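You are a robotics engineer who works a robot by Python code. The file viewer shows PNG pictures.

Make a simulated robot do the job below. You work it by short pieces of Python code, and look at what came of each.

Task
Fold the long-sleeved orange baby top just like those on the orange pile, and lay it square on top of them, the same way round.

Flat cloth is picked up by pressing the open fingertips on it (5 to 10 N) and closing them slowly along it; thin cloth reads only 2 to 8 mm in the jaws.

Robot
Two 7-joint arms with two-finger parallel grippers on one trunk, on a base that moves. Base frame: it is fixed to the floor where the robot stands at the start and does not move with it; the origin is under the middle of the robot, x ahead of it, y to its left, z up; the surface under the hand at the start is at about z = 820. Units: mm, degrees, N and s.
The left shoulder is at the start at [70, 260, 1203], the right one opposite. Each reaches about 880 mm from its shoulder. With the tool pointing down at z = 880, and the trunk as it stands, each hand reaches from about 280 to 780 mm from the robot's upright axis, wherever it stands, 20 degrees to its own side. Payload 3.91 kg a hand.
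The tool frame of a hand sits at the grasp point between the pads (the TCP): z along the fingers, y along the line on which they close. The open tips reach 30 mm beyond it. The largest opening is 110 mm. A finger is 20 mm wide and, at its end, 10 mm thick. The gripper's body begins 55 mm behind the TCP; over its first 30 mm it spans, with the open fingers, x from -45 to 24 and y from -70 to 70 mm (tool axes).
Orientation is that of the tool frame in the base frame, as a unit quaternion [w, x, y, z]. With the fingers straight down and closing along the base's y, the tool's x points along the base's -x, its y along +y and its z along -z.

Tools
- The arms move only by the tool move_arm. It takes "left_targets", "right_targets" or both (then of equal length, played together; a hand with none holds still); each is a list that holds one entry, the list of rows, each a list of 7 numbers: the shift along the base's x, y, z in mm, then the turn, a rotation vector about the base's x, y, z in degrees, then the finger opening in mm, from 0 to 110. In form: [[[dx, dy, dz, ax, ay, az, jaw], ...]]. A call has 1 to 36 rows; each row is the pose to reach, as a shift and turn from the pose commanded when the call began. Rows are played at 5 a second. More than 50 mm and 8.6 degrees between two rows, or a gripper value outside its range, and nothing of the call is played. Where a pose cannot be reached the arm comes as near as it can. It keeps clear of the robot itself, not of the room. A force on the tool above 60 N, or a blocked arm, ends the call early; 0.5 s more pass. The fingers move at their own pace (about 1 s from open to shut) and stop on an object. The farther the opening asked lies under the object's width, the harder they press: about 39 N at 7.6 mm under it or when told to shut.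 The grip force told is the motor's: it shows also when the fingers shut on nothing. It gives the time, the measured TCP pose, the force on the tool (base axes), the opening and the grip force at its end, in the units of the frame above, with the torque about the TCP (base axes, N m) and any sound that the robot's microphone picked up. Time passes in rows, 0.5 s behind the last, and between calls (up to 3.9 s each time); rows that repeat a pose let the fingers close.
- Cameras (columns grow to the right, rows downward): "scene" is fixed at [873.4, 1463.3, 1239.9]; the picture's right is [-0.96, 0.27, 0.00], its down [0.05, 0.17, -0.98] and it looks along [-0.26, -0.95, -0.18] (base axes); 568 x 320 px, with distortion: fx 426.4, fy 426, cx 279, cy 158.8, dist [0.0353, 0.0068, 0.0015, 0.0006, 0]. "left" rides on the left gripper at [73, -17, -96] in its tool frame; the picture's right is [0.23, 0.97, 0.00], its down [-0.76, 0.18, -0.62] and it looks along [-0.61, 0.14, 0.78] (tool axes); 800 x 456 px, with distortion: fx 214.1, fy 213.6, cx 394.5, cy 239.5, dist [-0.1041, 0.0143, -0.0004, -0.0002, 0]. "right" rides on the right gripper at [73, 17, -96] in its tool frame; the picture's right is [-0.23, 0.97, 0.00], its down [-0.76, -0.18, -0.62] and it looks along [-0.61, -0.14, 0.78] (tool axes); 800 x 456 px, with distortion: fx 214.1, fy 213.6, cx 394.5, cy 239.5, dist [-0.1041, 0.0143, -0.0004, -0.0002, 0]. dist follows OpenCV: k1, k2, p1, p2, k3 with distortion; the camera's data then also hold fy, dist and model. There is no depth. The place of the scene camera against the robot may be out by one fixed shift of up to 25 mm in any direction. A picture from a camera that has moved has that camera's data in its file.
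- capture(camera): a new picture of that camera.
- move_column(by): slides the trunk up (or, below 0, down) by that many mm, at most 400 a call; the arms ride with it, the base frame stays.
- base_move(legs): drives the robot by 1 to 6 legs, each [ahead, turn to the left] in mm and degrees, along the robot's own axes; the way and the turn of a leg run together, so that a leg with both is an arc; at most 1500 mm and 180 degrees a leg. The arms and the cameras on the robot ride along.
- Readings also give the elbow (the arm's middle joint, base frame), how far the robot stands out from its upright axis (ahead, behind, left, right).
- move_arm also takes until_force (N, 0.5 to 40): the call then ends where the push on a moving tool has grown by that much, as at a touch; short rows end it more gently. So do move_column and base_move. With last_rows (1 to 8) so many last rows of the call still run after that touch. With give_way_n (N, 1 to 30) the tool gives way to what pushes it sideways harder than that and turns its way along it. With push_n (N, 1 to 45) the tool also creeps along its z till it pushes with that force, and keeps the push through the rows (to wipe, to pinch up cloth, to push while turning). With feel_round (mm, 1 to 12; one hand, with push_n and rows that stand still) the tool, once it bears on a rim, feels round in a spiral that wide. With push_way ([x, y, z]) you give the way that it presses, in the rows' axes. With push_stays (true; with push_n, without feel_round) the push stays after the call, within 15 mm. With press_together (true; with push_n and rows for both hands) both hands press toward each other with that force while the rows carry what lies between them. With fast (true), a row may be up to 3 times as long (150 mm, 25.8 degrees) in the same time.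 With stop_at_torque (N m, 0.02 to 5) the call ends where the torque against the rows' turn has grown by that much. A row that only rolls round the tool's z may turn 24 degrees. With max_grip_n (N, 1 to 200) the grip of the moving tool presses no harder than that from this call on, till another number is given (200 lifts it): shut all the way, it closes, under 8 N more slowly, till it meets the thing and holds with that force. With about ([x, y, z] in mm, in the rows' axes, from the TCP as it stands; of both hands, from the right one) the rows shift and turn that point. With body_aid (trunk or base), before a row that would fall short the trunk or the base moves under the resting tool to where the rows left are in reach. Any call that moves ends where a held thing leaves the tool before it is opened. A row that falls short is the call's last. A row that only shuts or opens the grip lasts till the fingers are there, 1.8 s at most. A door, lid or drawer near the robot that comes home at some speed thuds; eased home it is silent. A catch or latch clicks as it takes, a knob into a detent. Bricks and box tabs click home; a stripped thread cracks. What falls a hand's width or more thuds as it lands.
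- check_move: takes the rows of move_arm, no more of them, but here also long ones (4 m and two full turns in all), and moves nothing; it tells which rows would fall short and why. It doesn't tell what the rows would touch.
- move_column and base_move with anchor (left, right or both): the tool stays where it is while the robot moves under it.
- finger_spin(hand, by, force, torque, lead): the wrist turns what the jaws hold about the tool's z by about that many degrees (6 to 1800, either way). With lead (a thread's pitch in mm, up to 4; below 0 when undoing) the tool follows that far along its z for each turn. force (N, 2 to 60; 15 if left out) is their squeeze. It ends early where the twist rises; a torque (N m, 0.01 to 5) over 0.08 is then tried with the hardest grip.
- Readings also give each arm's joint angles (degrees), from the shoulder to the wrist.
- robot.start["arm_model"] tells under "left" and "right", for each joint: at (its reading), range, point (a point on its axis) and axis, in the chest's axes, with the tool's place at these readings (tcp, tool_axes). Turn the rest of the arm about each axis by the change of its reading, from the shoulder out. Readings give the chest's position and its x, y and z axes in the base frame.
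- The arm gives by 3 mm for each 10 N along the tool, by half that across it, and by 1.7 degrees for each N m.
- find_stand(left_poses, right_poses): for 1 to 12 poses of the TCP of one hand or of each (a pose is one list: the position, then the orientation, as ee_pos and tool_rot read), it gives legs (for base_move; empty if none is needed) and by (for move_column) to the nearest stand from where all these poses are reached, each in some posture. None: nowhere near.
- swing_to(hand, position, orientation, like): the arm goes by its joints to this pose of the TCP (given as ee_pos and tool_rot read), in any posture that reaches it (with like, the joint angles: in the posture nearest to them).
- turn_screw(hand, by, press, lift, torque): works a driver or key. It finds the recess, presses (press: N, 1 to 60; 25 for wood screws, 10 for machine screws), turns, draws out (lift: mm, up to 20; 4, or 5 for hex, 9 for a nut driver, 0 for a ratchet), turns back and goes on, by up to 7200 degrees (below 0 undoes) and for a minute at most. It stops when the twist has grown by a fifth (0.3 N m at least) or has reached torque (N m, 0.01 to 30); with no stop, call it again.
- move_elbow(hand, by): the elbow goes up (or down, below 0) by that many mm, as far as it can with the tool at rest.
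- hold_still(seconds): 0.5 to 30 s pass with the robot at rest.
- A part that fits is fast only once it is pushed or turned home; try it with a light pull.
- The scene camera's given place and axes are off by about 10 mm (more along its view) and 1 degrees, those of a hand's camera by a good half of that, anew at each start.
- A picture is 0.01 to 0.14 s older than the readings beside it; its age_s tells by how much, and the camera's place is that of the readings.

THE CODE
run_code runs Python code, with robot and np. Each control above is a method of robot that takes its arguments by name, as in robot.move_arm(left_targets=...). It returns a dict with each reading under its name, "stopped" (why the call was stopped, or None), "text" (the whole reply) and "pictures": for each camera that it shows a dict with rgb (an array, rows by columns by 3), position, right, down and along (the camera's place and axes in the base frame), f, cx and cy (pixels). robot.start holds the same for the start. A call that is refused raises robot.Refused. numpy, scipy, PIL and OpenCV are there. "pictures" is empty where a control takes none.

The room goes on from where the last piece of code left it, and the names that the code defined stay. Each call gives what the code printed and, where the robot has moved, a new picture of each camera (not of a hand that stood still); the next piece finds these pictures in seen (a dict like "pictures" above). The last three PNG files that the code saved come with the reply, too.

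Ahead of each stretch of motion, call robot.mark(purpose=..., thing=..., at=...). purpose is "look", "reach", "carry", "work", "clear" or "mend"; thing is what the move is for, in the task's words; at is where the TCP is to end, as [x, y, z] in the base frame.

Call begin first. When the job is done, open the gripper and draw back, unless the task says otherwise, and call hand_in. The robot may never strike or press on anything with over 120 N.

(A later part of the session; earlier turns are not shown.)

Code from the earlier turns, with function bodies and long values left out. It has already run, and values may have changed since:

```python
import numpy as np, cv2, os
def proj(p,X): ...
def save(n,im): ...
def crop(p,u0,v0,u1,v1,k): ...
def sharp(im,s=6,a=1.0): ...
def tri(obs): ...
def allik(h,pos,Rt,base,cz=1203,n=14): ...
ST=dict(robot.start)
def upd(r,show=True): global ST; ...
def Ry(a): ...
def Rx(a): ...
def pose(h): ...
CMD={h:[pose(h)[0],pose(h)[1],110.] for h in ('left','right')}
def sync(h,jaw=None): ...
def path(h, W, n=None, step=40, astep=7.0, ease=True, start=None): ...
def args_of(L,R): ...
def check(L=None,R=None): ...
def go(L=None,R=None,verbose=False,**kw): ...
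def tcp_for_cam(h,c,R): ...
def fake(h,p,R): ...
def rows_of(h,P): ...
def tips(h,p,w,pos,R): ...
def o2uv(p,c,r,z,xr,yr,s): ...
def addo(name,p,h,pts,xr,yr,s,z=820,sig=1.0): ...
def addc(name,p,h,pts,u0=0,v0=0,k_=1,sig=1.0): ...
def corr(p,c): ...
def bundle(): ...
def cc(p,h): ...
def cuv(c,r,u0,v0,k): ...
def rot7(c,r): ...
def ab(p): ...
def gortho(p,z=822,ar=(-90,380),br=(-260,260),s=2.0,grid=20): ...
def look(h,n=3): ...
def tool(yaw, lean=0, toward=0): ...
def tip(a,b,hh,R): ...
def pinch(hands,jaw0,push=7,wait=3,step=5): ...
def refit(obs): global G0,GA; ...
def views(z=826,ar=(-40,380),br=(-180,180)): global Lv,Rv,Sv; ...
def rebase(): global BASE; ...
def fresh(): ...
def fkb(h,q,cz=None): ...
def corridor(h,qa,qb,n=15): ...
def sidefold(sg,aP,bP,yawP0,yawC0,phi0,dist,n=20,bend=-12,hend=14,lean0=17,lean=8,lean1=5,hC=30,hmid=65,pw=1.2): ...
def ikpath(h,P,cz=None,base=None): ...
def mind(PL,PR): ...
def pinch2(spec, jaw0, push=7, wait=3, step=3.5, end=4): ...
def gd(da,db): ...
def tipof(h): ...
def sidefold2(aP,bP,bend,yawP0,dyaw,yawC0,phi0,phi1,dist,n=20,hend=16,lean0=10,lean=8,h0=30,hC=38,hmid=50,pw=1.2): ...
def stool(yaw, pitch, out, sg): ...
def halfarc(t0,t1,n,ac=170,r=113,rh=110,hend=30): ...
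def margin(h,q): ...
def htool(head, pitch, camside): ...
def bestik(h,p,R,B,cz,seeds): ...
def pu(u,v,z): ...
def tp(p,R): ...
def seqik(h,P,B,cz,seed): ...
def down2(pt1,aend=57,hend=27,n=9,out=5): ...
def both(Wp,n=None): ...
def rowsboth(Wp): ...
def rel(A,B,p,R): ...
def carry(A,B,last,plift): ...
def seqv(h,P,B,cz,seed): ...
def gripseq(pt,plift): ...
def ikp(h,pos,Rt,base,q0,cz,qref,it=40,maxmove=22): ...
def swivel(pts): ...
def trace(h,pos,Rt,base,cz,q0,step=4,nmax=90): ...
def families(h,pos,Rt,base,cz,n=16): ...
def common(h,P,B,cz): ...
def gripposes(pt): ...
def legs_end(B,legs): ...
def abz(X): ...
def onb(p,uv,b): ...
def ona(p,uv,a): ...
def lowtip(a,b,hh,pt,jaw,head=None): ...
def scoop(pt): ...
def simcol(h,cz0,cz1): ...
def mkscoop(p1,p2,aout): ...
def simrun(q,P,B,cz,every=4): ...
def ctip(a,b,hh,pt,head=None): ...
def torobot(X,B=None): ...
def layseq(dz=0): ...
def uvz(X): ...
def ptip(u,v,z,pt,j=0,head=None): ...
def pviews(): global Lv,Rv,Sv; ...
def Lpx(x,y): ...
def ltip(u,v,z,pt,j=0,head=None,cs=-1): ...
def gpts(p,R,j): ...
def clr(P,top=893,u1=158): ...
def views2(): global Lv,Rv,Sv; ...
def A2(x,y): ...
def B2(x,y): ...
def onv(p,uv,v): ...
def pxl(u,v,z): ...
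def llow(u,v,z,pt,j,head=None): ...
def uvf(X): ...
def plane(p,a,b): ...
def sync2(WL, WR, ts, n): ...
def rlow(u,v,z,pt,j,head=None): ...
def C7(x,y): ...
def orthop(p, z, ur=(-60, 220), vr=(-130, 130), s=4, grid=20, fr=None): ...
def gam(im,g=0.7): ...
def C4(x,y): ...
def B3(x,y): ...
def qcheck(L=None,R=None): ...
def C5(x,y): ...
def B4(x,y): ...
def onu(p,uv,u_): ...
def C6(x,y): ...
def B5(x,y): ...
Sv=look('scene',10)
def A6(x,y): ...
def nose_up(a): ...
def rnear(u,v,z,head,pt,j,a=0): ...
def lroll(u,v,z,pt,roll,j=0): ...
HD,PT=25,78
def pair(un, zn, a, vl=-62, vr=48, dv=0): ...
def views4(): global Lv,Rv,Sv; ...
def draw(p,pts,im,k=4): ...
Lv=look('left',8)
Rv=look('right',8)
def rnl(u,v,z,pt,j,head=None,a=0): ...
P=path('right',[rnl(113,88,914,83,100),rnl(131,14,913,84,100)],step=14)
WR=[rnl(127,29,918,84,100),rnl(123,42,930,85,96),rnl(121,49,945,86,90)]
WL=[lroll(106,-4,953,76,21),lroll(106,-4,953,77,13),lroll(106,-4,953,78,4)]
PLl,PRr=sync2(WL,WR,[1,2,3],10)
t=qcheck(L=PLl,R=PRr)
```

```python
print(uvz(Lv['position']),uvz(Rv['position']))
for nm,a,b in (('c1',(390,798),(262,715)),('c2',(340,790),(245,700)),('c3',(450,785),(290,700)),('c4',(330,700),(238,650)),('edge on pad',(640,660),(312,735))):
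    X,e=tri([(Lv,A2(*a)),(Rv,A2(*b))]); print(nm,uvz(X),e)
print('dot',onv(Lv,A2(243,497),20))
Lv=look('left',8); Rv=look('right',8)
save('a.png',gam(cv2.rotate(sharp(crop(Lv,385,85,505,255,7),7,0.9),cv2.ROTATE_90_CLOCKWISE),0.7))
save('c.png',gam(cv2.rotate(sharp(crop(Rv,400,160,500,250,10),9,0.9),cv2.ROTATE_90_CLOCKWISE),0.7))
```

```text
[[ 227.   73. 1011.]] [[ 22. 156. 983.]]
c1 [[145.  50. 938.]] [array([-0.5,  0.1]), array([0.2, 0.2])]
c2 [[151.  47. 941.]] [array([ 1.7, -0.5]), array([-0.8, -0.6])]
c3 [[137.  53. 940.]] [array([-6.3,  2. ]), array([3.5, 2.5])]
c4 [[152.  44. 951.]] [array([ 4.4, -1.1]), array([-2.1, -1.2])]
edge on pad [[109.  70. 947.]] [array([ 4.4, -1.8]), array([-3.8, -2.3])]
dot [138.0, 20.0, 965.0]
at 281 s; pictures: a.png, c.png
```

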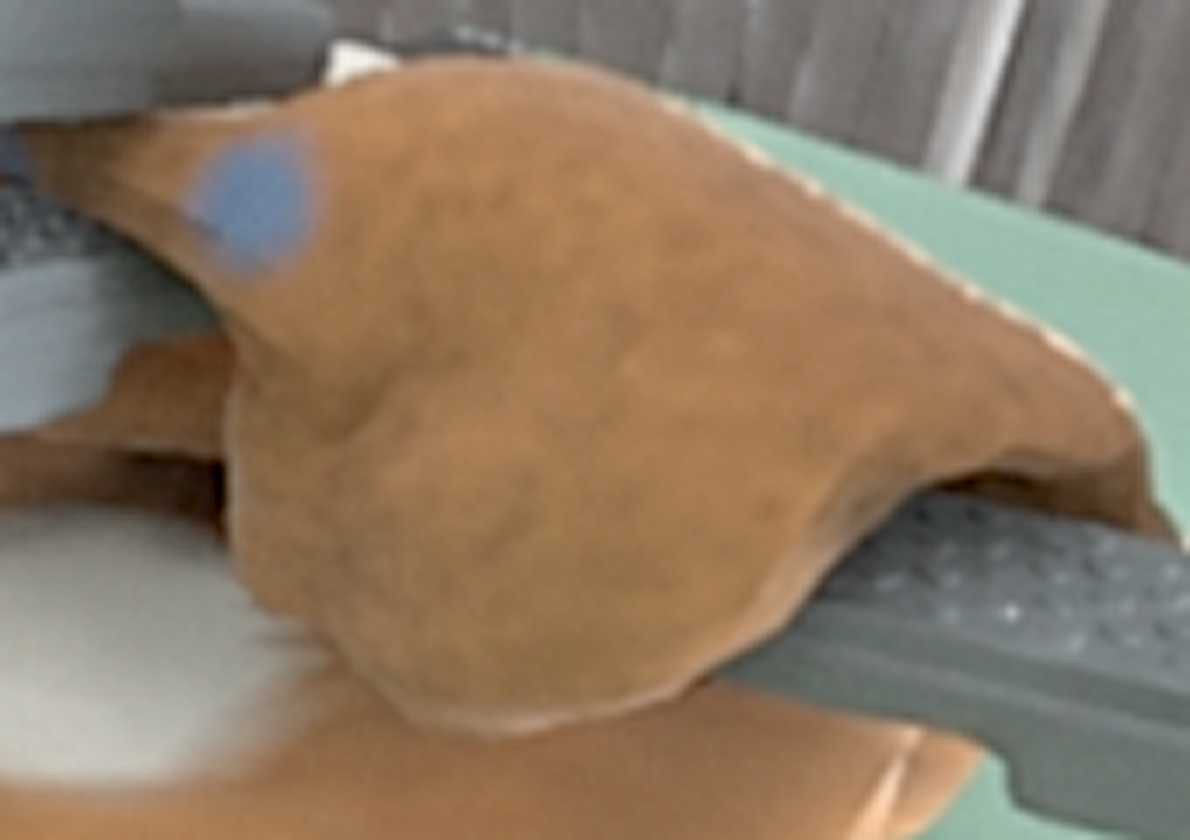

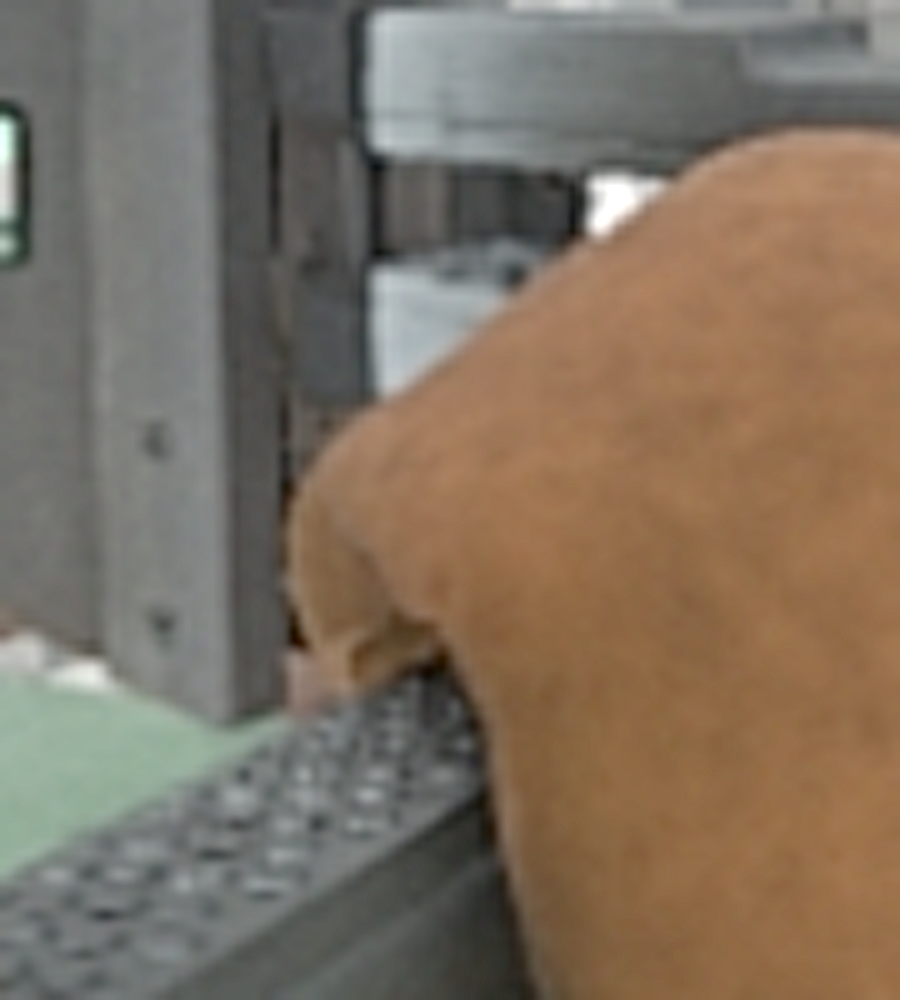

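```python
P=path('right',[rnl(134,52,921,85,92),rnl(145,40,913,85,96),rnl(145,23,915,85,96),rnl(143,23,936,86,92)],step=9)
t=qcheck(R=P); print(len(P),t,clr(P))
print([int(np.linalg.norm(gpts(CMD['left'][0],CMD['left'][1],12)[:,None]-gpts(*b)[None],axis=2).min()) for b in P])
if 'short' not in t:
    robot.mark(purpose='reach',thing='the near fold corner of the orange baby top',at=[float(x) for x in P[-1][0]])
    r=go(R=P)
    print(ST['right_force'],uvz(tipof('right')))
    views4()
```

```text
13 every row is in reach [(35, 105), (30, 101), (23, 94), (16, 88), (12, 84), (7, 81), (5, 79), (5, 79), (7, 81), (11, 84), (19, 91), (25, 97), (28, 99)]
[40, 41, 44, 45, 43, 35, 28, 23, 21, 21, 15, 13, 13]
stopped: None t 283.9
  left [850.8, -91.8, 958.9] [0.034, -0.096, 0.771, -0.629] F [1.3, -0.2, -0.5] w 11.0 gf 13.9 q [50.9, 21.4, -79.0, 70.0, -19.8, 29.1, 136.8]
  right [798.0, -101.1, 983.7] [-0.574, 0.618, -0.395, 0.365] F [-0.1, -0.1, -1.7] w 91.3 gf 0.2 q [6.8, 12.0, -56.6, 105.3, 37.3, -18.9, -85.5]
[-0.1, -0.1, -1.7] [[143.  20. 981.]]
at 284 s; pictures: scene, right, a.png, b.png, c.png
```

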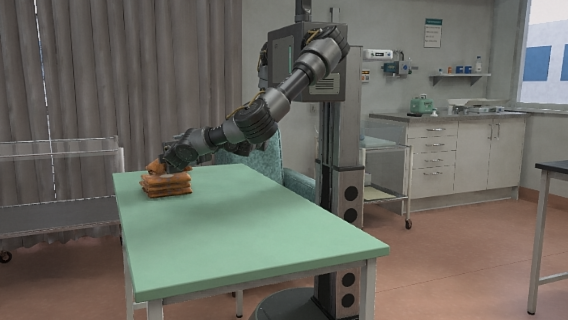

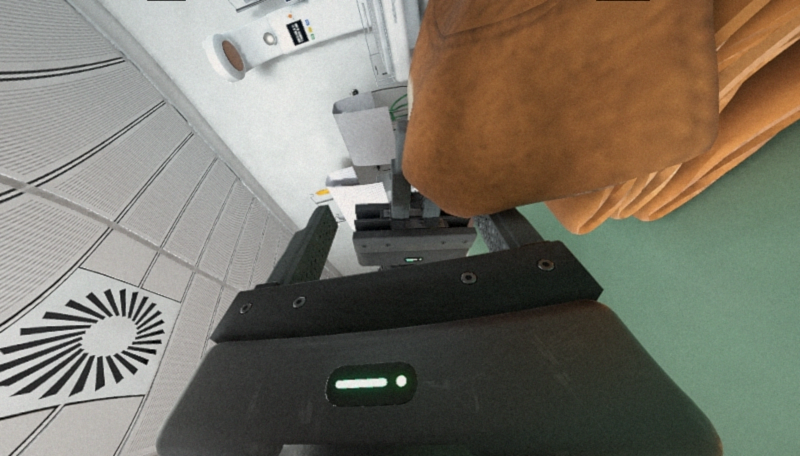

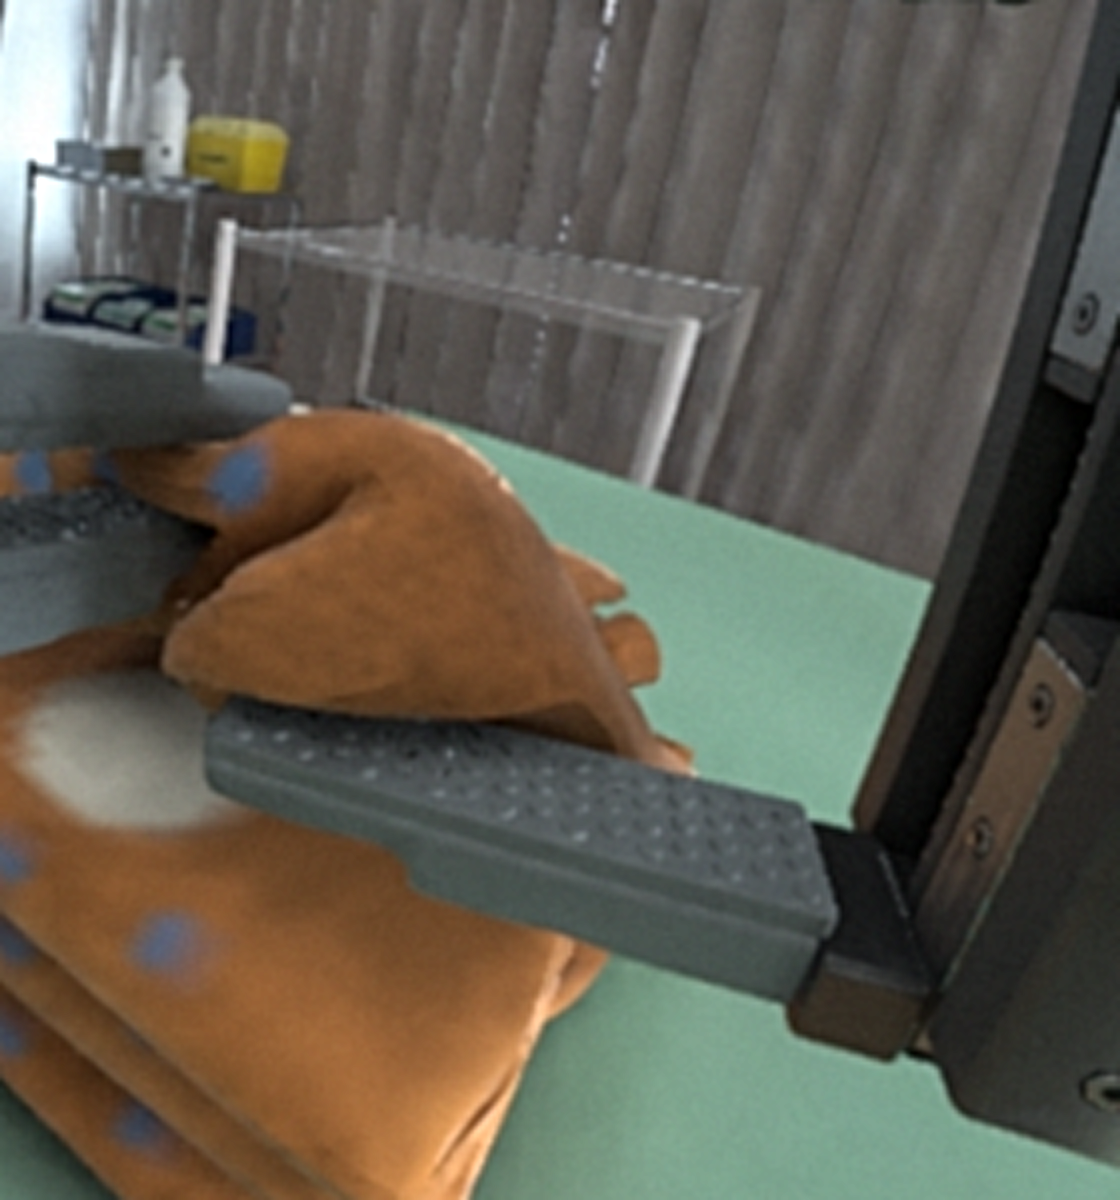

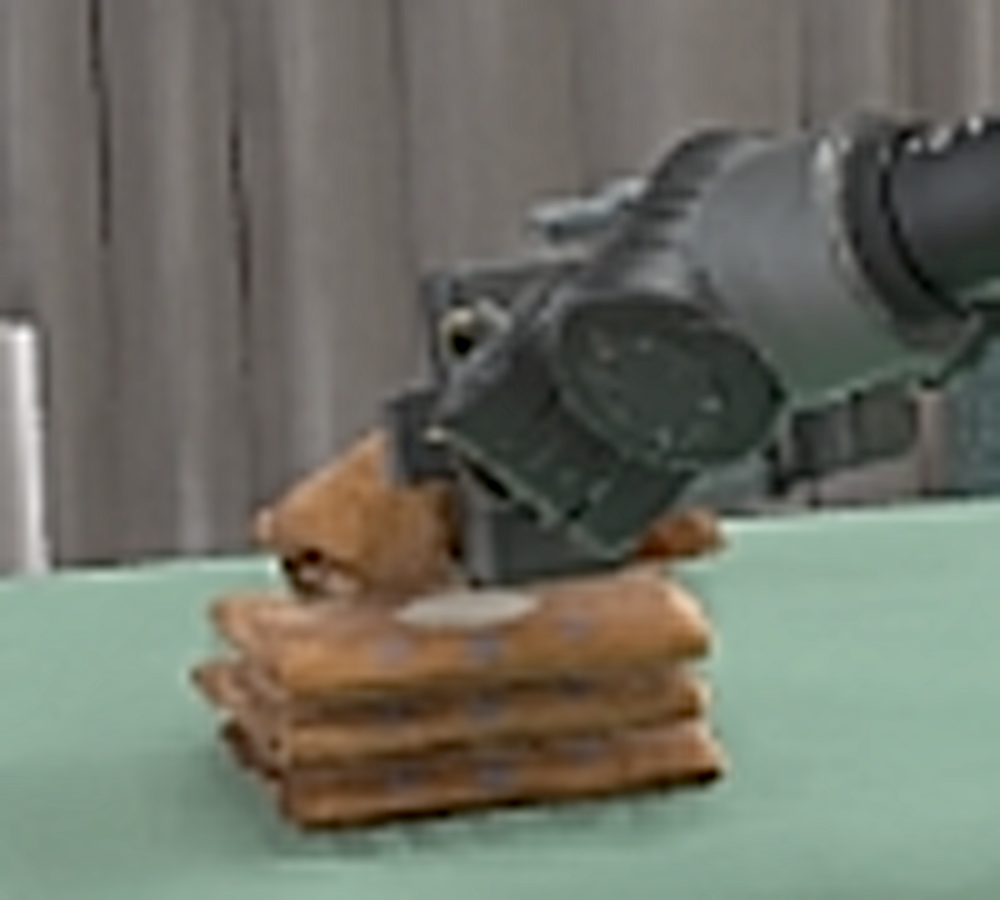

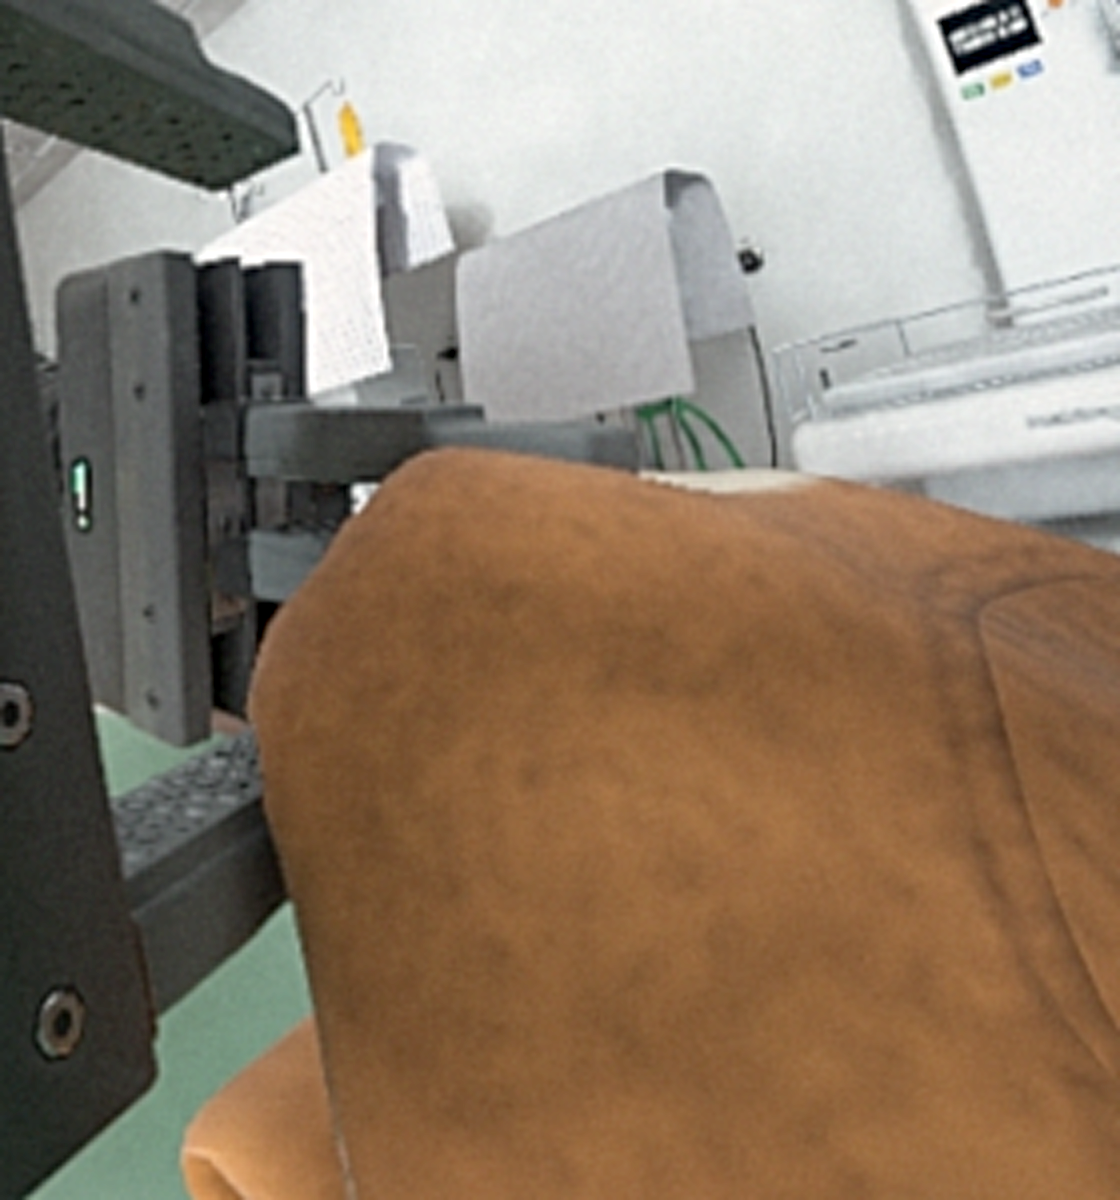

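```python
WR=[rnl(136,50,941,86,90),rnl(128,85,948,86,88,head=20,a=10),rnear(105,128,1003,13,86,80,a=65)]
WL=[lroll(104,-4,956,74,3),ltip(98,-4,970,60,0),ltip(75,-4,1007,25,0)]
PLl,PRr=sync2(WL,WR,[1,2.2,6],16)
t=qcheck(L=PLl,R=PRr); print(t,clr(PRr))
print([int(np.linalg.norm(gpts(a[0],a[1],12)[:,None]-gpts(*b)[None],axis=2).min()) for a,b in zip(PLl,PRr)])
if 'short' not in t:
    robot.mark(purpose='reach',thing='the near fold corner of the orange baby top',at=[float(x) for x in PRr[-1][0]])
    r=go(L=PLl,R=PRr)
    print(ST['right_force'],uvz(tipof('right')))
    views4()
    save('c.png',gam(sharp(crop(Rv,250,0,560,280,4),5,0.6),0.85))
```

```text
every row is in reach [(28, 99), (29, 100), (31, 102), (33, 103), (35, 103), (42, 103), (45, 103), (50, 104), (57, 106), (64, 108), (71, 112), (78, 117), (85, 114), (89, 109), (92, 106), (93, 105)]
[15, 21, 29, 39, 52, 58, 60, 64, 70, 76, 83, 89, 95, 99, 101, 102]
stopped: None t 287.5
  left [859.2, -138.8, 1033.9] [0.022, -0.093, 0.972, -0.216] F [0.9, 0.0, -1.3] w 10.7 gf 12.6 q [82.2, 2.9, -90.4, 72.4, -62.7, -0.3, 163.2]
  right [697.6, -155.3, 1002.8] [0.705, -0.246, 0.663, -0.06] F [0.3, -0.3, -1.0] w 79.2 gf 0.0 q [-12.9, 10.7, -53.9, 119.1, 44.7, -6.2, -37.3]
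[0.3, -0.3, -1.0] [[ 104.  128. 1003.]]
at 288 s; pictures: scene, right, left, a.png, b.png, c.png
```

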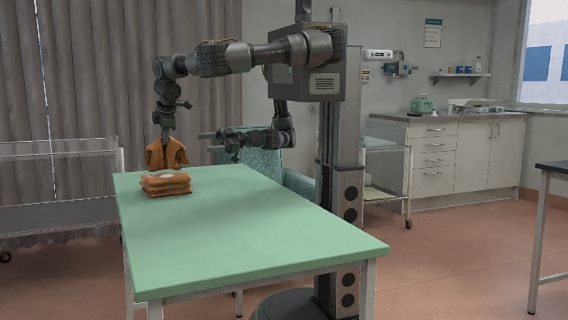

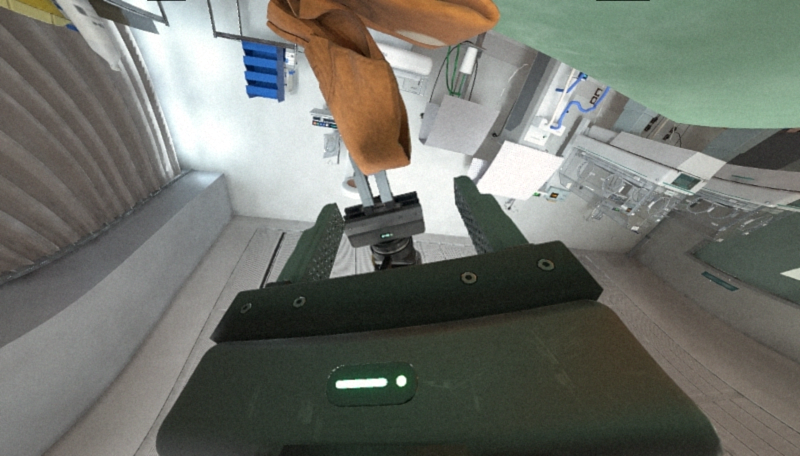

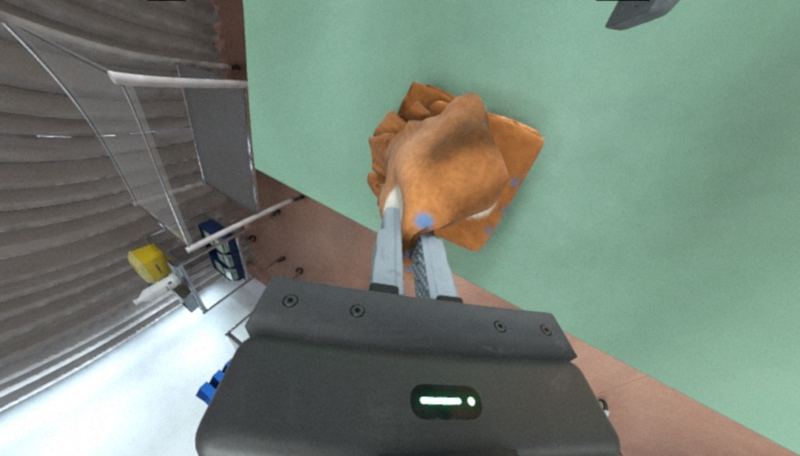

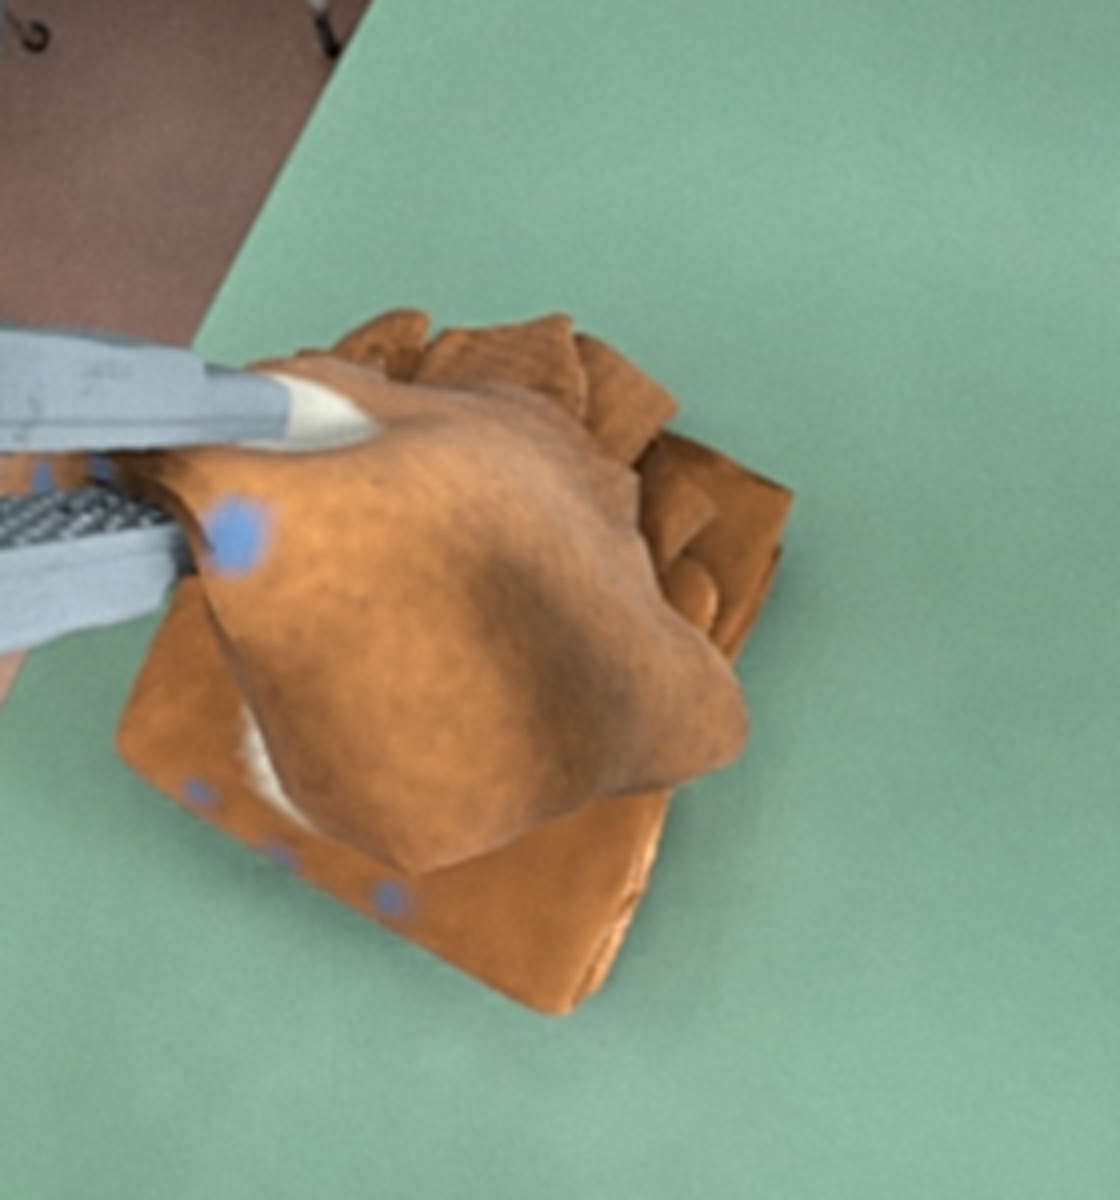

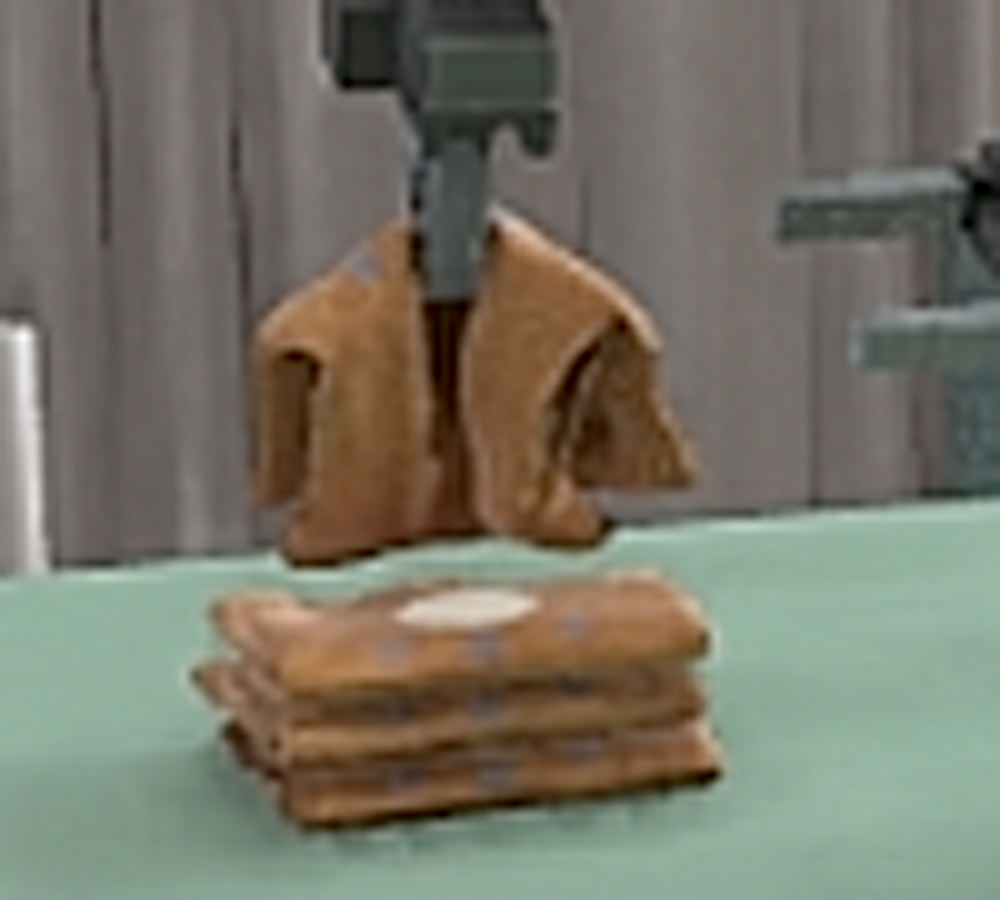

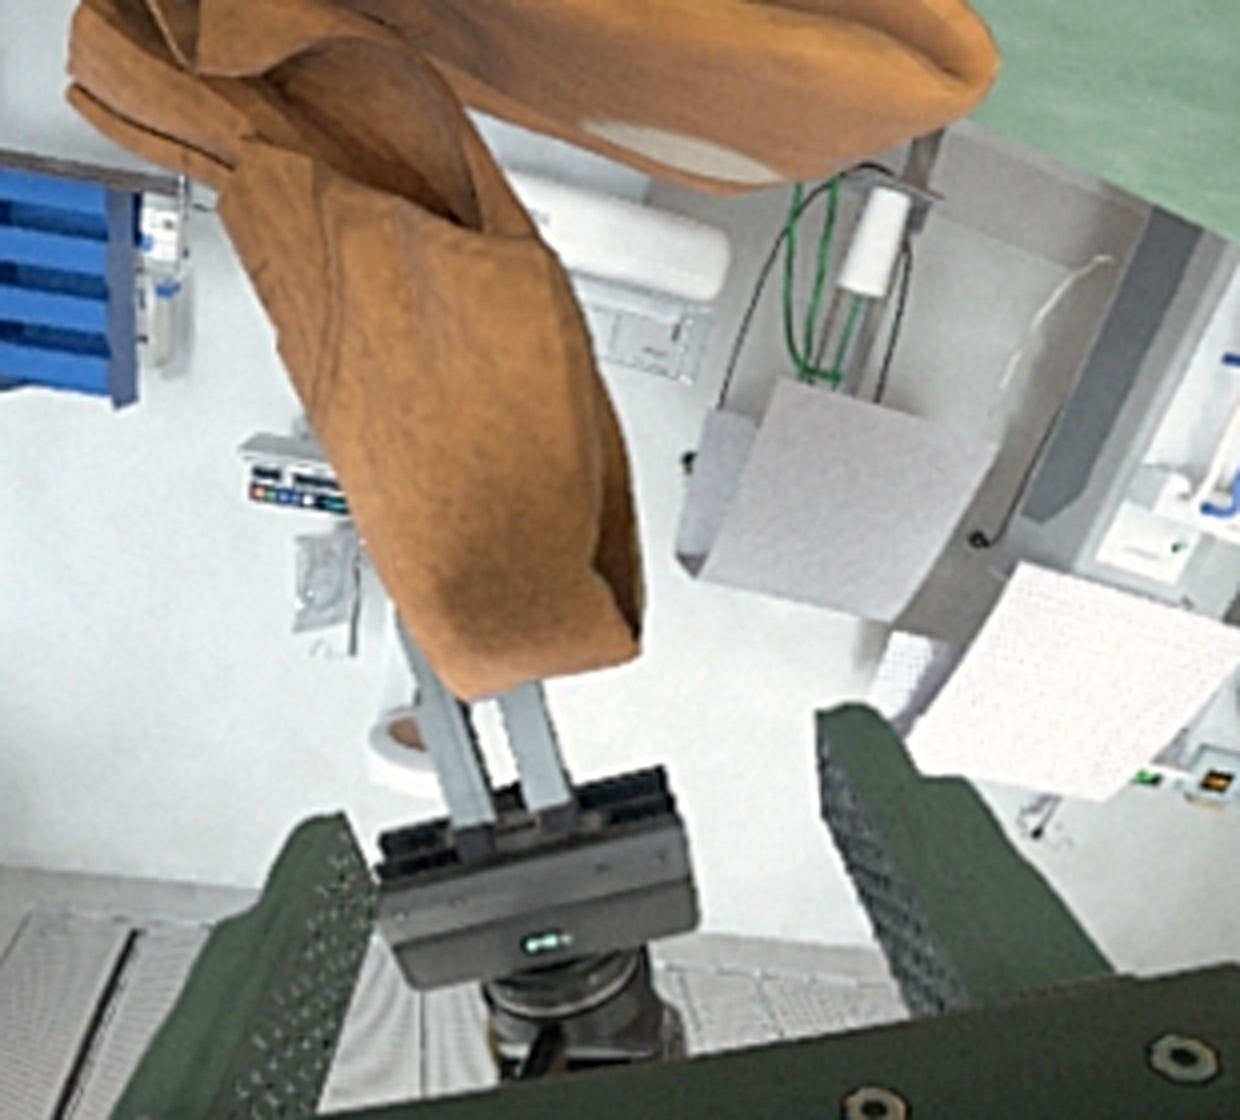

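```python
def D4(x,y): return cuv(x,y,250,0,4)
print(uvz(Lv['position']),uvz(Rv['position']))
X,e=tri([(Lv,A2(415,872)),(Rv,D4(638,652))]); print('corner L/R',uvz(X),e)
for nm,a,b in (('apex',(636,650),(615,315)),('upper notch',(595,570),(657,350)),('lower edge',(640,560),(565,365)),('shoulder',(548,243),(693,482))):
    X,e=tri([(Rv,D4(*a)),(Sv,B5(*b))]); print(nm,uvz(X),e)
X,e=tri([(Lv,A2(590,800)),(Rv,D4(590,470))]); print('upper edge',uvz(X),e)
X,e=tri([(Lv,A2(742,755)),(Rv,D4(548,243))]); print('shoulder',uvz(X),e)
print('dot',onv(Lv,A2(235,535),17))
Lv=look('left',6); Rv=look('right',8); Sv=look('scene',12)
save('c.png',gam(cv2.rotate(sharp(crop(Rv,320,40,440,200,7),7,0.8),cv2.ROTATE_180),0.8))
save('b.png',gam(sharp(crop(Sv,140,130,195,178,18),16,1.0),0.75))
```

```text
[[ 106.   78. 1135.]] [[ 79. 256. 933.]]
corner L/R [[123.  49. 999.]] [array([1.1, 0.2]), array([-0.6, -0.2])]
apex [[124.  47. 997.]] [array([ 0.8, -3. ]), array([ 0.2, -0.8])]
upper notch [[107.  65. 978.]] [array([ 0.3, -1. ]), array([ 0. , -0.2])]
lower edge [[123.  27. 980.]] [array([ 1., -3.]), array([ 0.1, -0.8])]
shoulder [[ 85.  82. 923.]] [array([ 0.7, -2. ]), array([-0.1, -0.3])]
upper edge [[102.  64. 959.]] [array([-0.8, -0.2]), array([0.7, 0.1])]
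shoulder [[ 83.  86. 924.]] [array([1.8, 0.5]), array([-2.4, -0.3])]
dot [90.0, 17.0, 1030.0]
at 288 s; pictures: c.png, b.png
```

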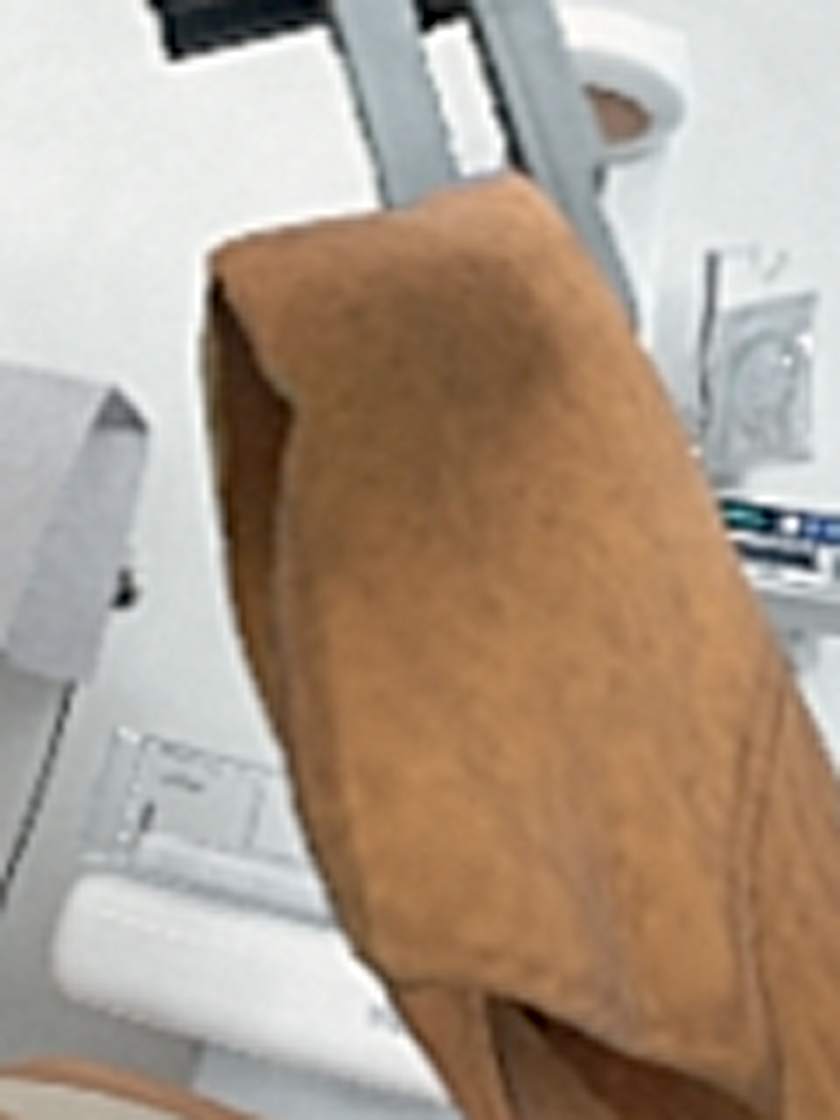

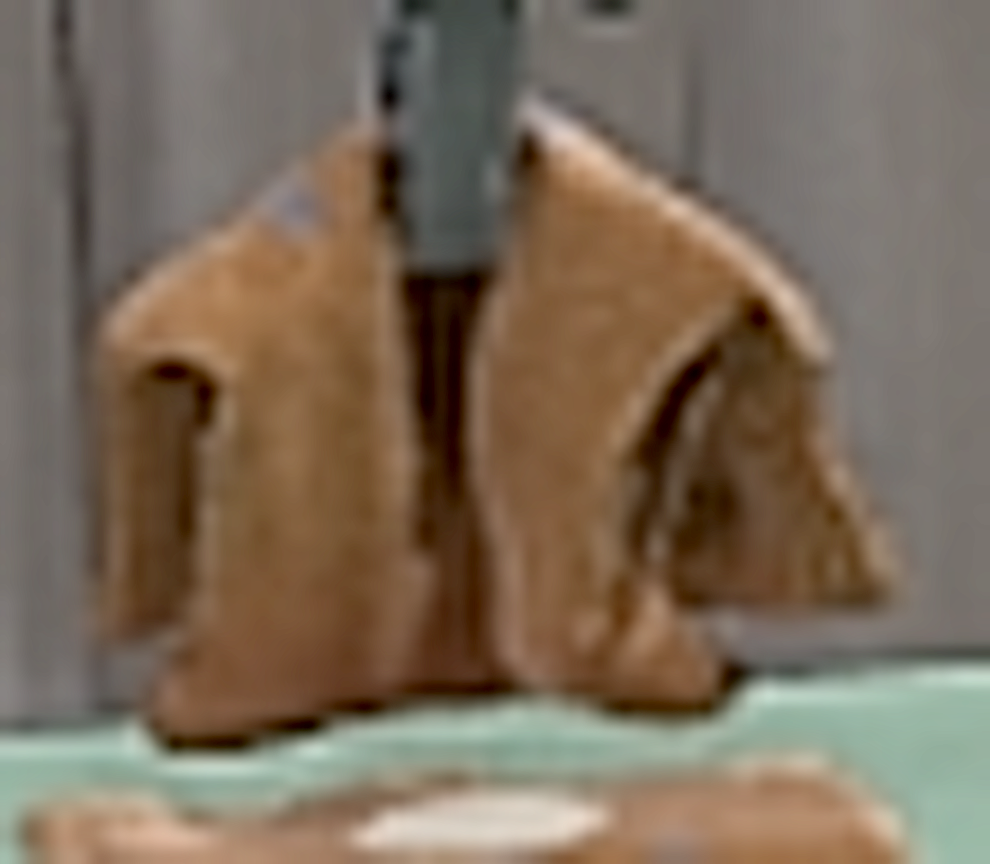

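```python
GH,GP,GA=22,100,78
P=path('right',[rnear(104,75,995,GH-3,GP-4,78,GA-4),rnear(103,25,992,GH,GP,78,GA)],step=13)
t=qcheck(R=P); print(len(P),t,clr(P))
print([int(np.linalg.norm(gpts(CMD['left'][0],CMD['left'][1],12)[:,None]-gpts(*b)[None],axis=2).min()) for b in P])
e=P[-1]; print('wrist',np.round(e[0]+e[1].apply([0,0,-300])),'pads',uvz(e[0]+e[1].apply([[0,39,30],[0,-39,30]])).tolist(),'cam',uvz(e[0]+e[1].apply([73,17,-96])))
if 'short' not in t:
    robot.mark(purpose='reach',thing='the near fold corner of the orange baby top',at=[float(x) for x in P[-1][0]])
    r=go(R=P)
    print(ST['right_force'],uvz(tipof('right')),ST['right_elbow'])
    views4()
    save('c.png',gam(cv2.rotate(sharp(crop(Rv,270,20,540,290,4),5,0.6),cv2.ROTATE_180),0.85))
```

```text
12 every row is in reach [(92, 103), (87, 98), (82, 90), (79, 83), (77, 77), (74, 71), (72, 67), (64, 64), (55, 61), (43, 59), (36, 57), (33, 57)]
[102, 101, 100, 93, 83, 74, 65, 55, 46, 36, 29, 27]
wrist [ 506. -147.  919.] pads [[141.0, 18.0, 985.0], [65.0, 32.0, 999.0]] cam [[121. 130. 891.]]
stopped: None t 290.5
  left [859.2, -138.9, 1034.0] [0.022, -0.093, 0.971, -0.217] F [1.1, -0.2, -1.5] w 10.7 gf 13.3 q [82.2, 2.9, -90.3, 72.5, -62.7, -0.3, 163.2]
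  right [798.8, -131.4, 985.3] [0.781, -0.073, 0.619, -0.048] F [0.9, -0.7, -0.6] w 79.2 gf 0.0 q [-1.9, -3.7, -44.8, 90.9, 46.1, 14.2, -14.6]
[0.9, -0.7, -0.6] [[102.  25. 992.]] [389.0, -328.0, 967.0]
at 291 s; pictures: scene, right, a.png, b.png, c.png
```

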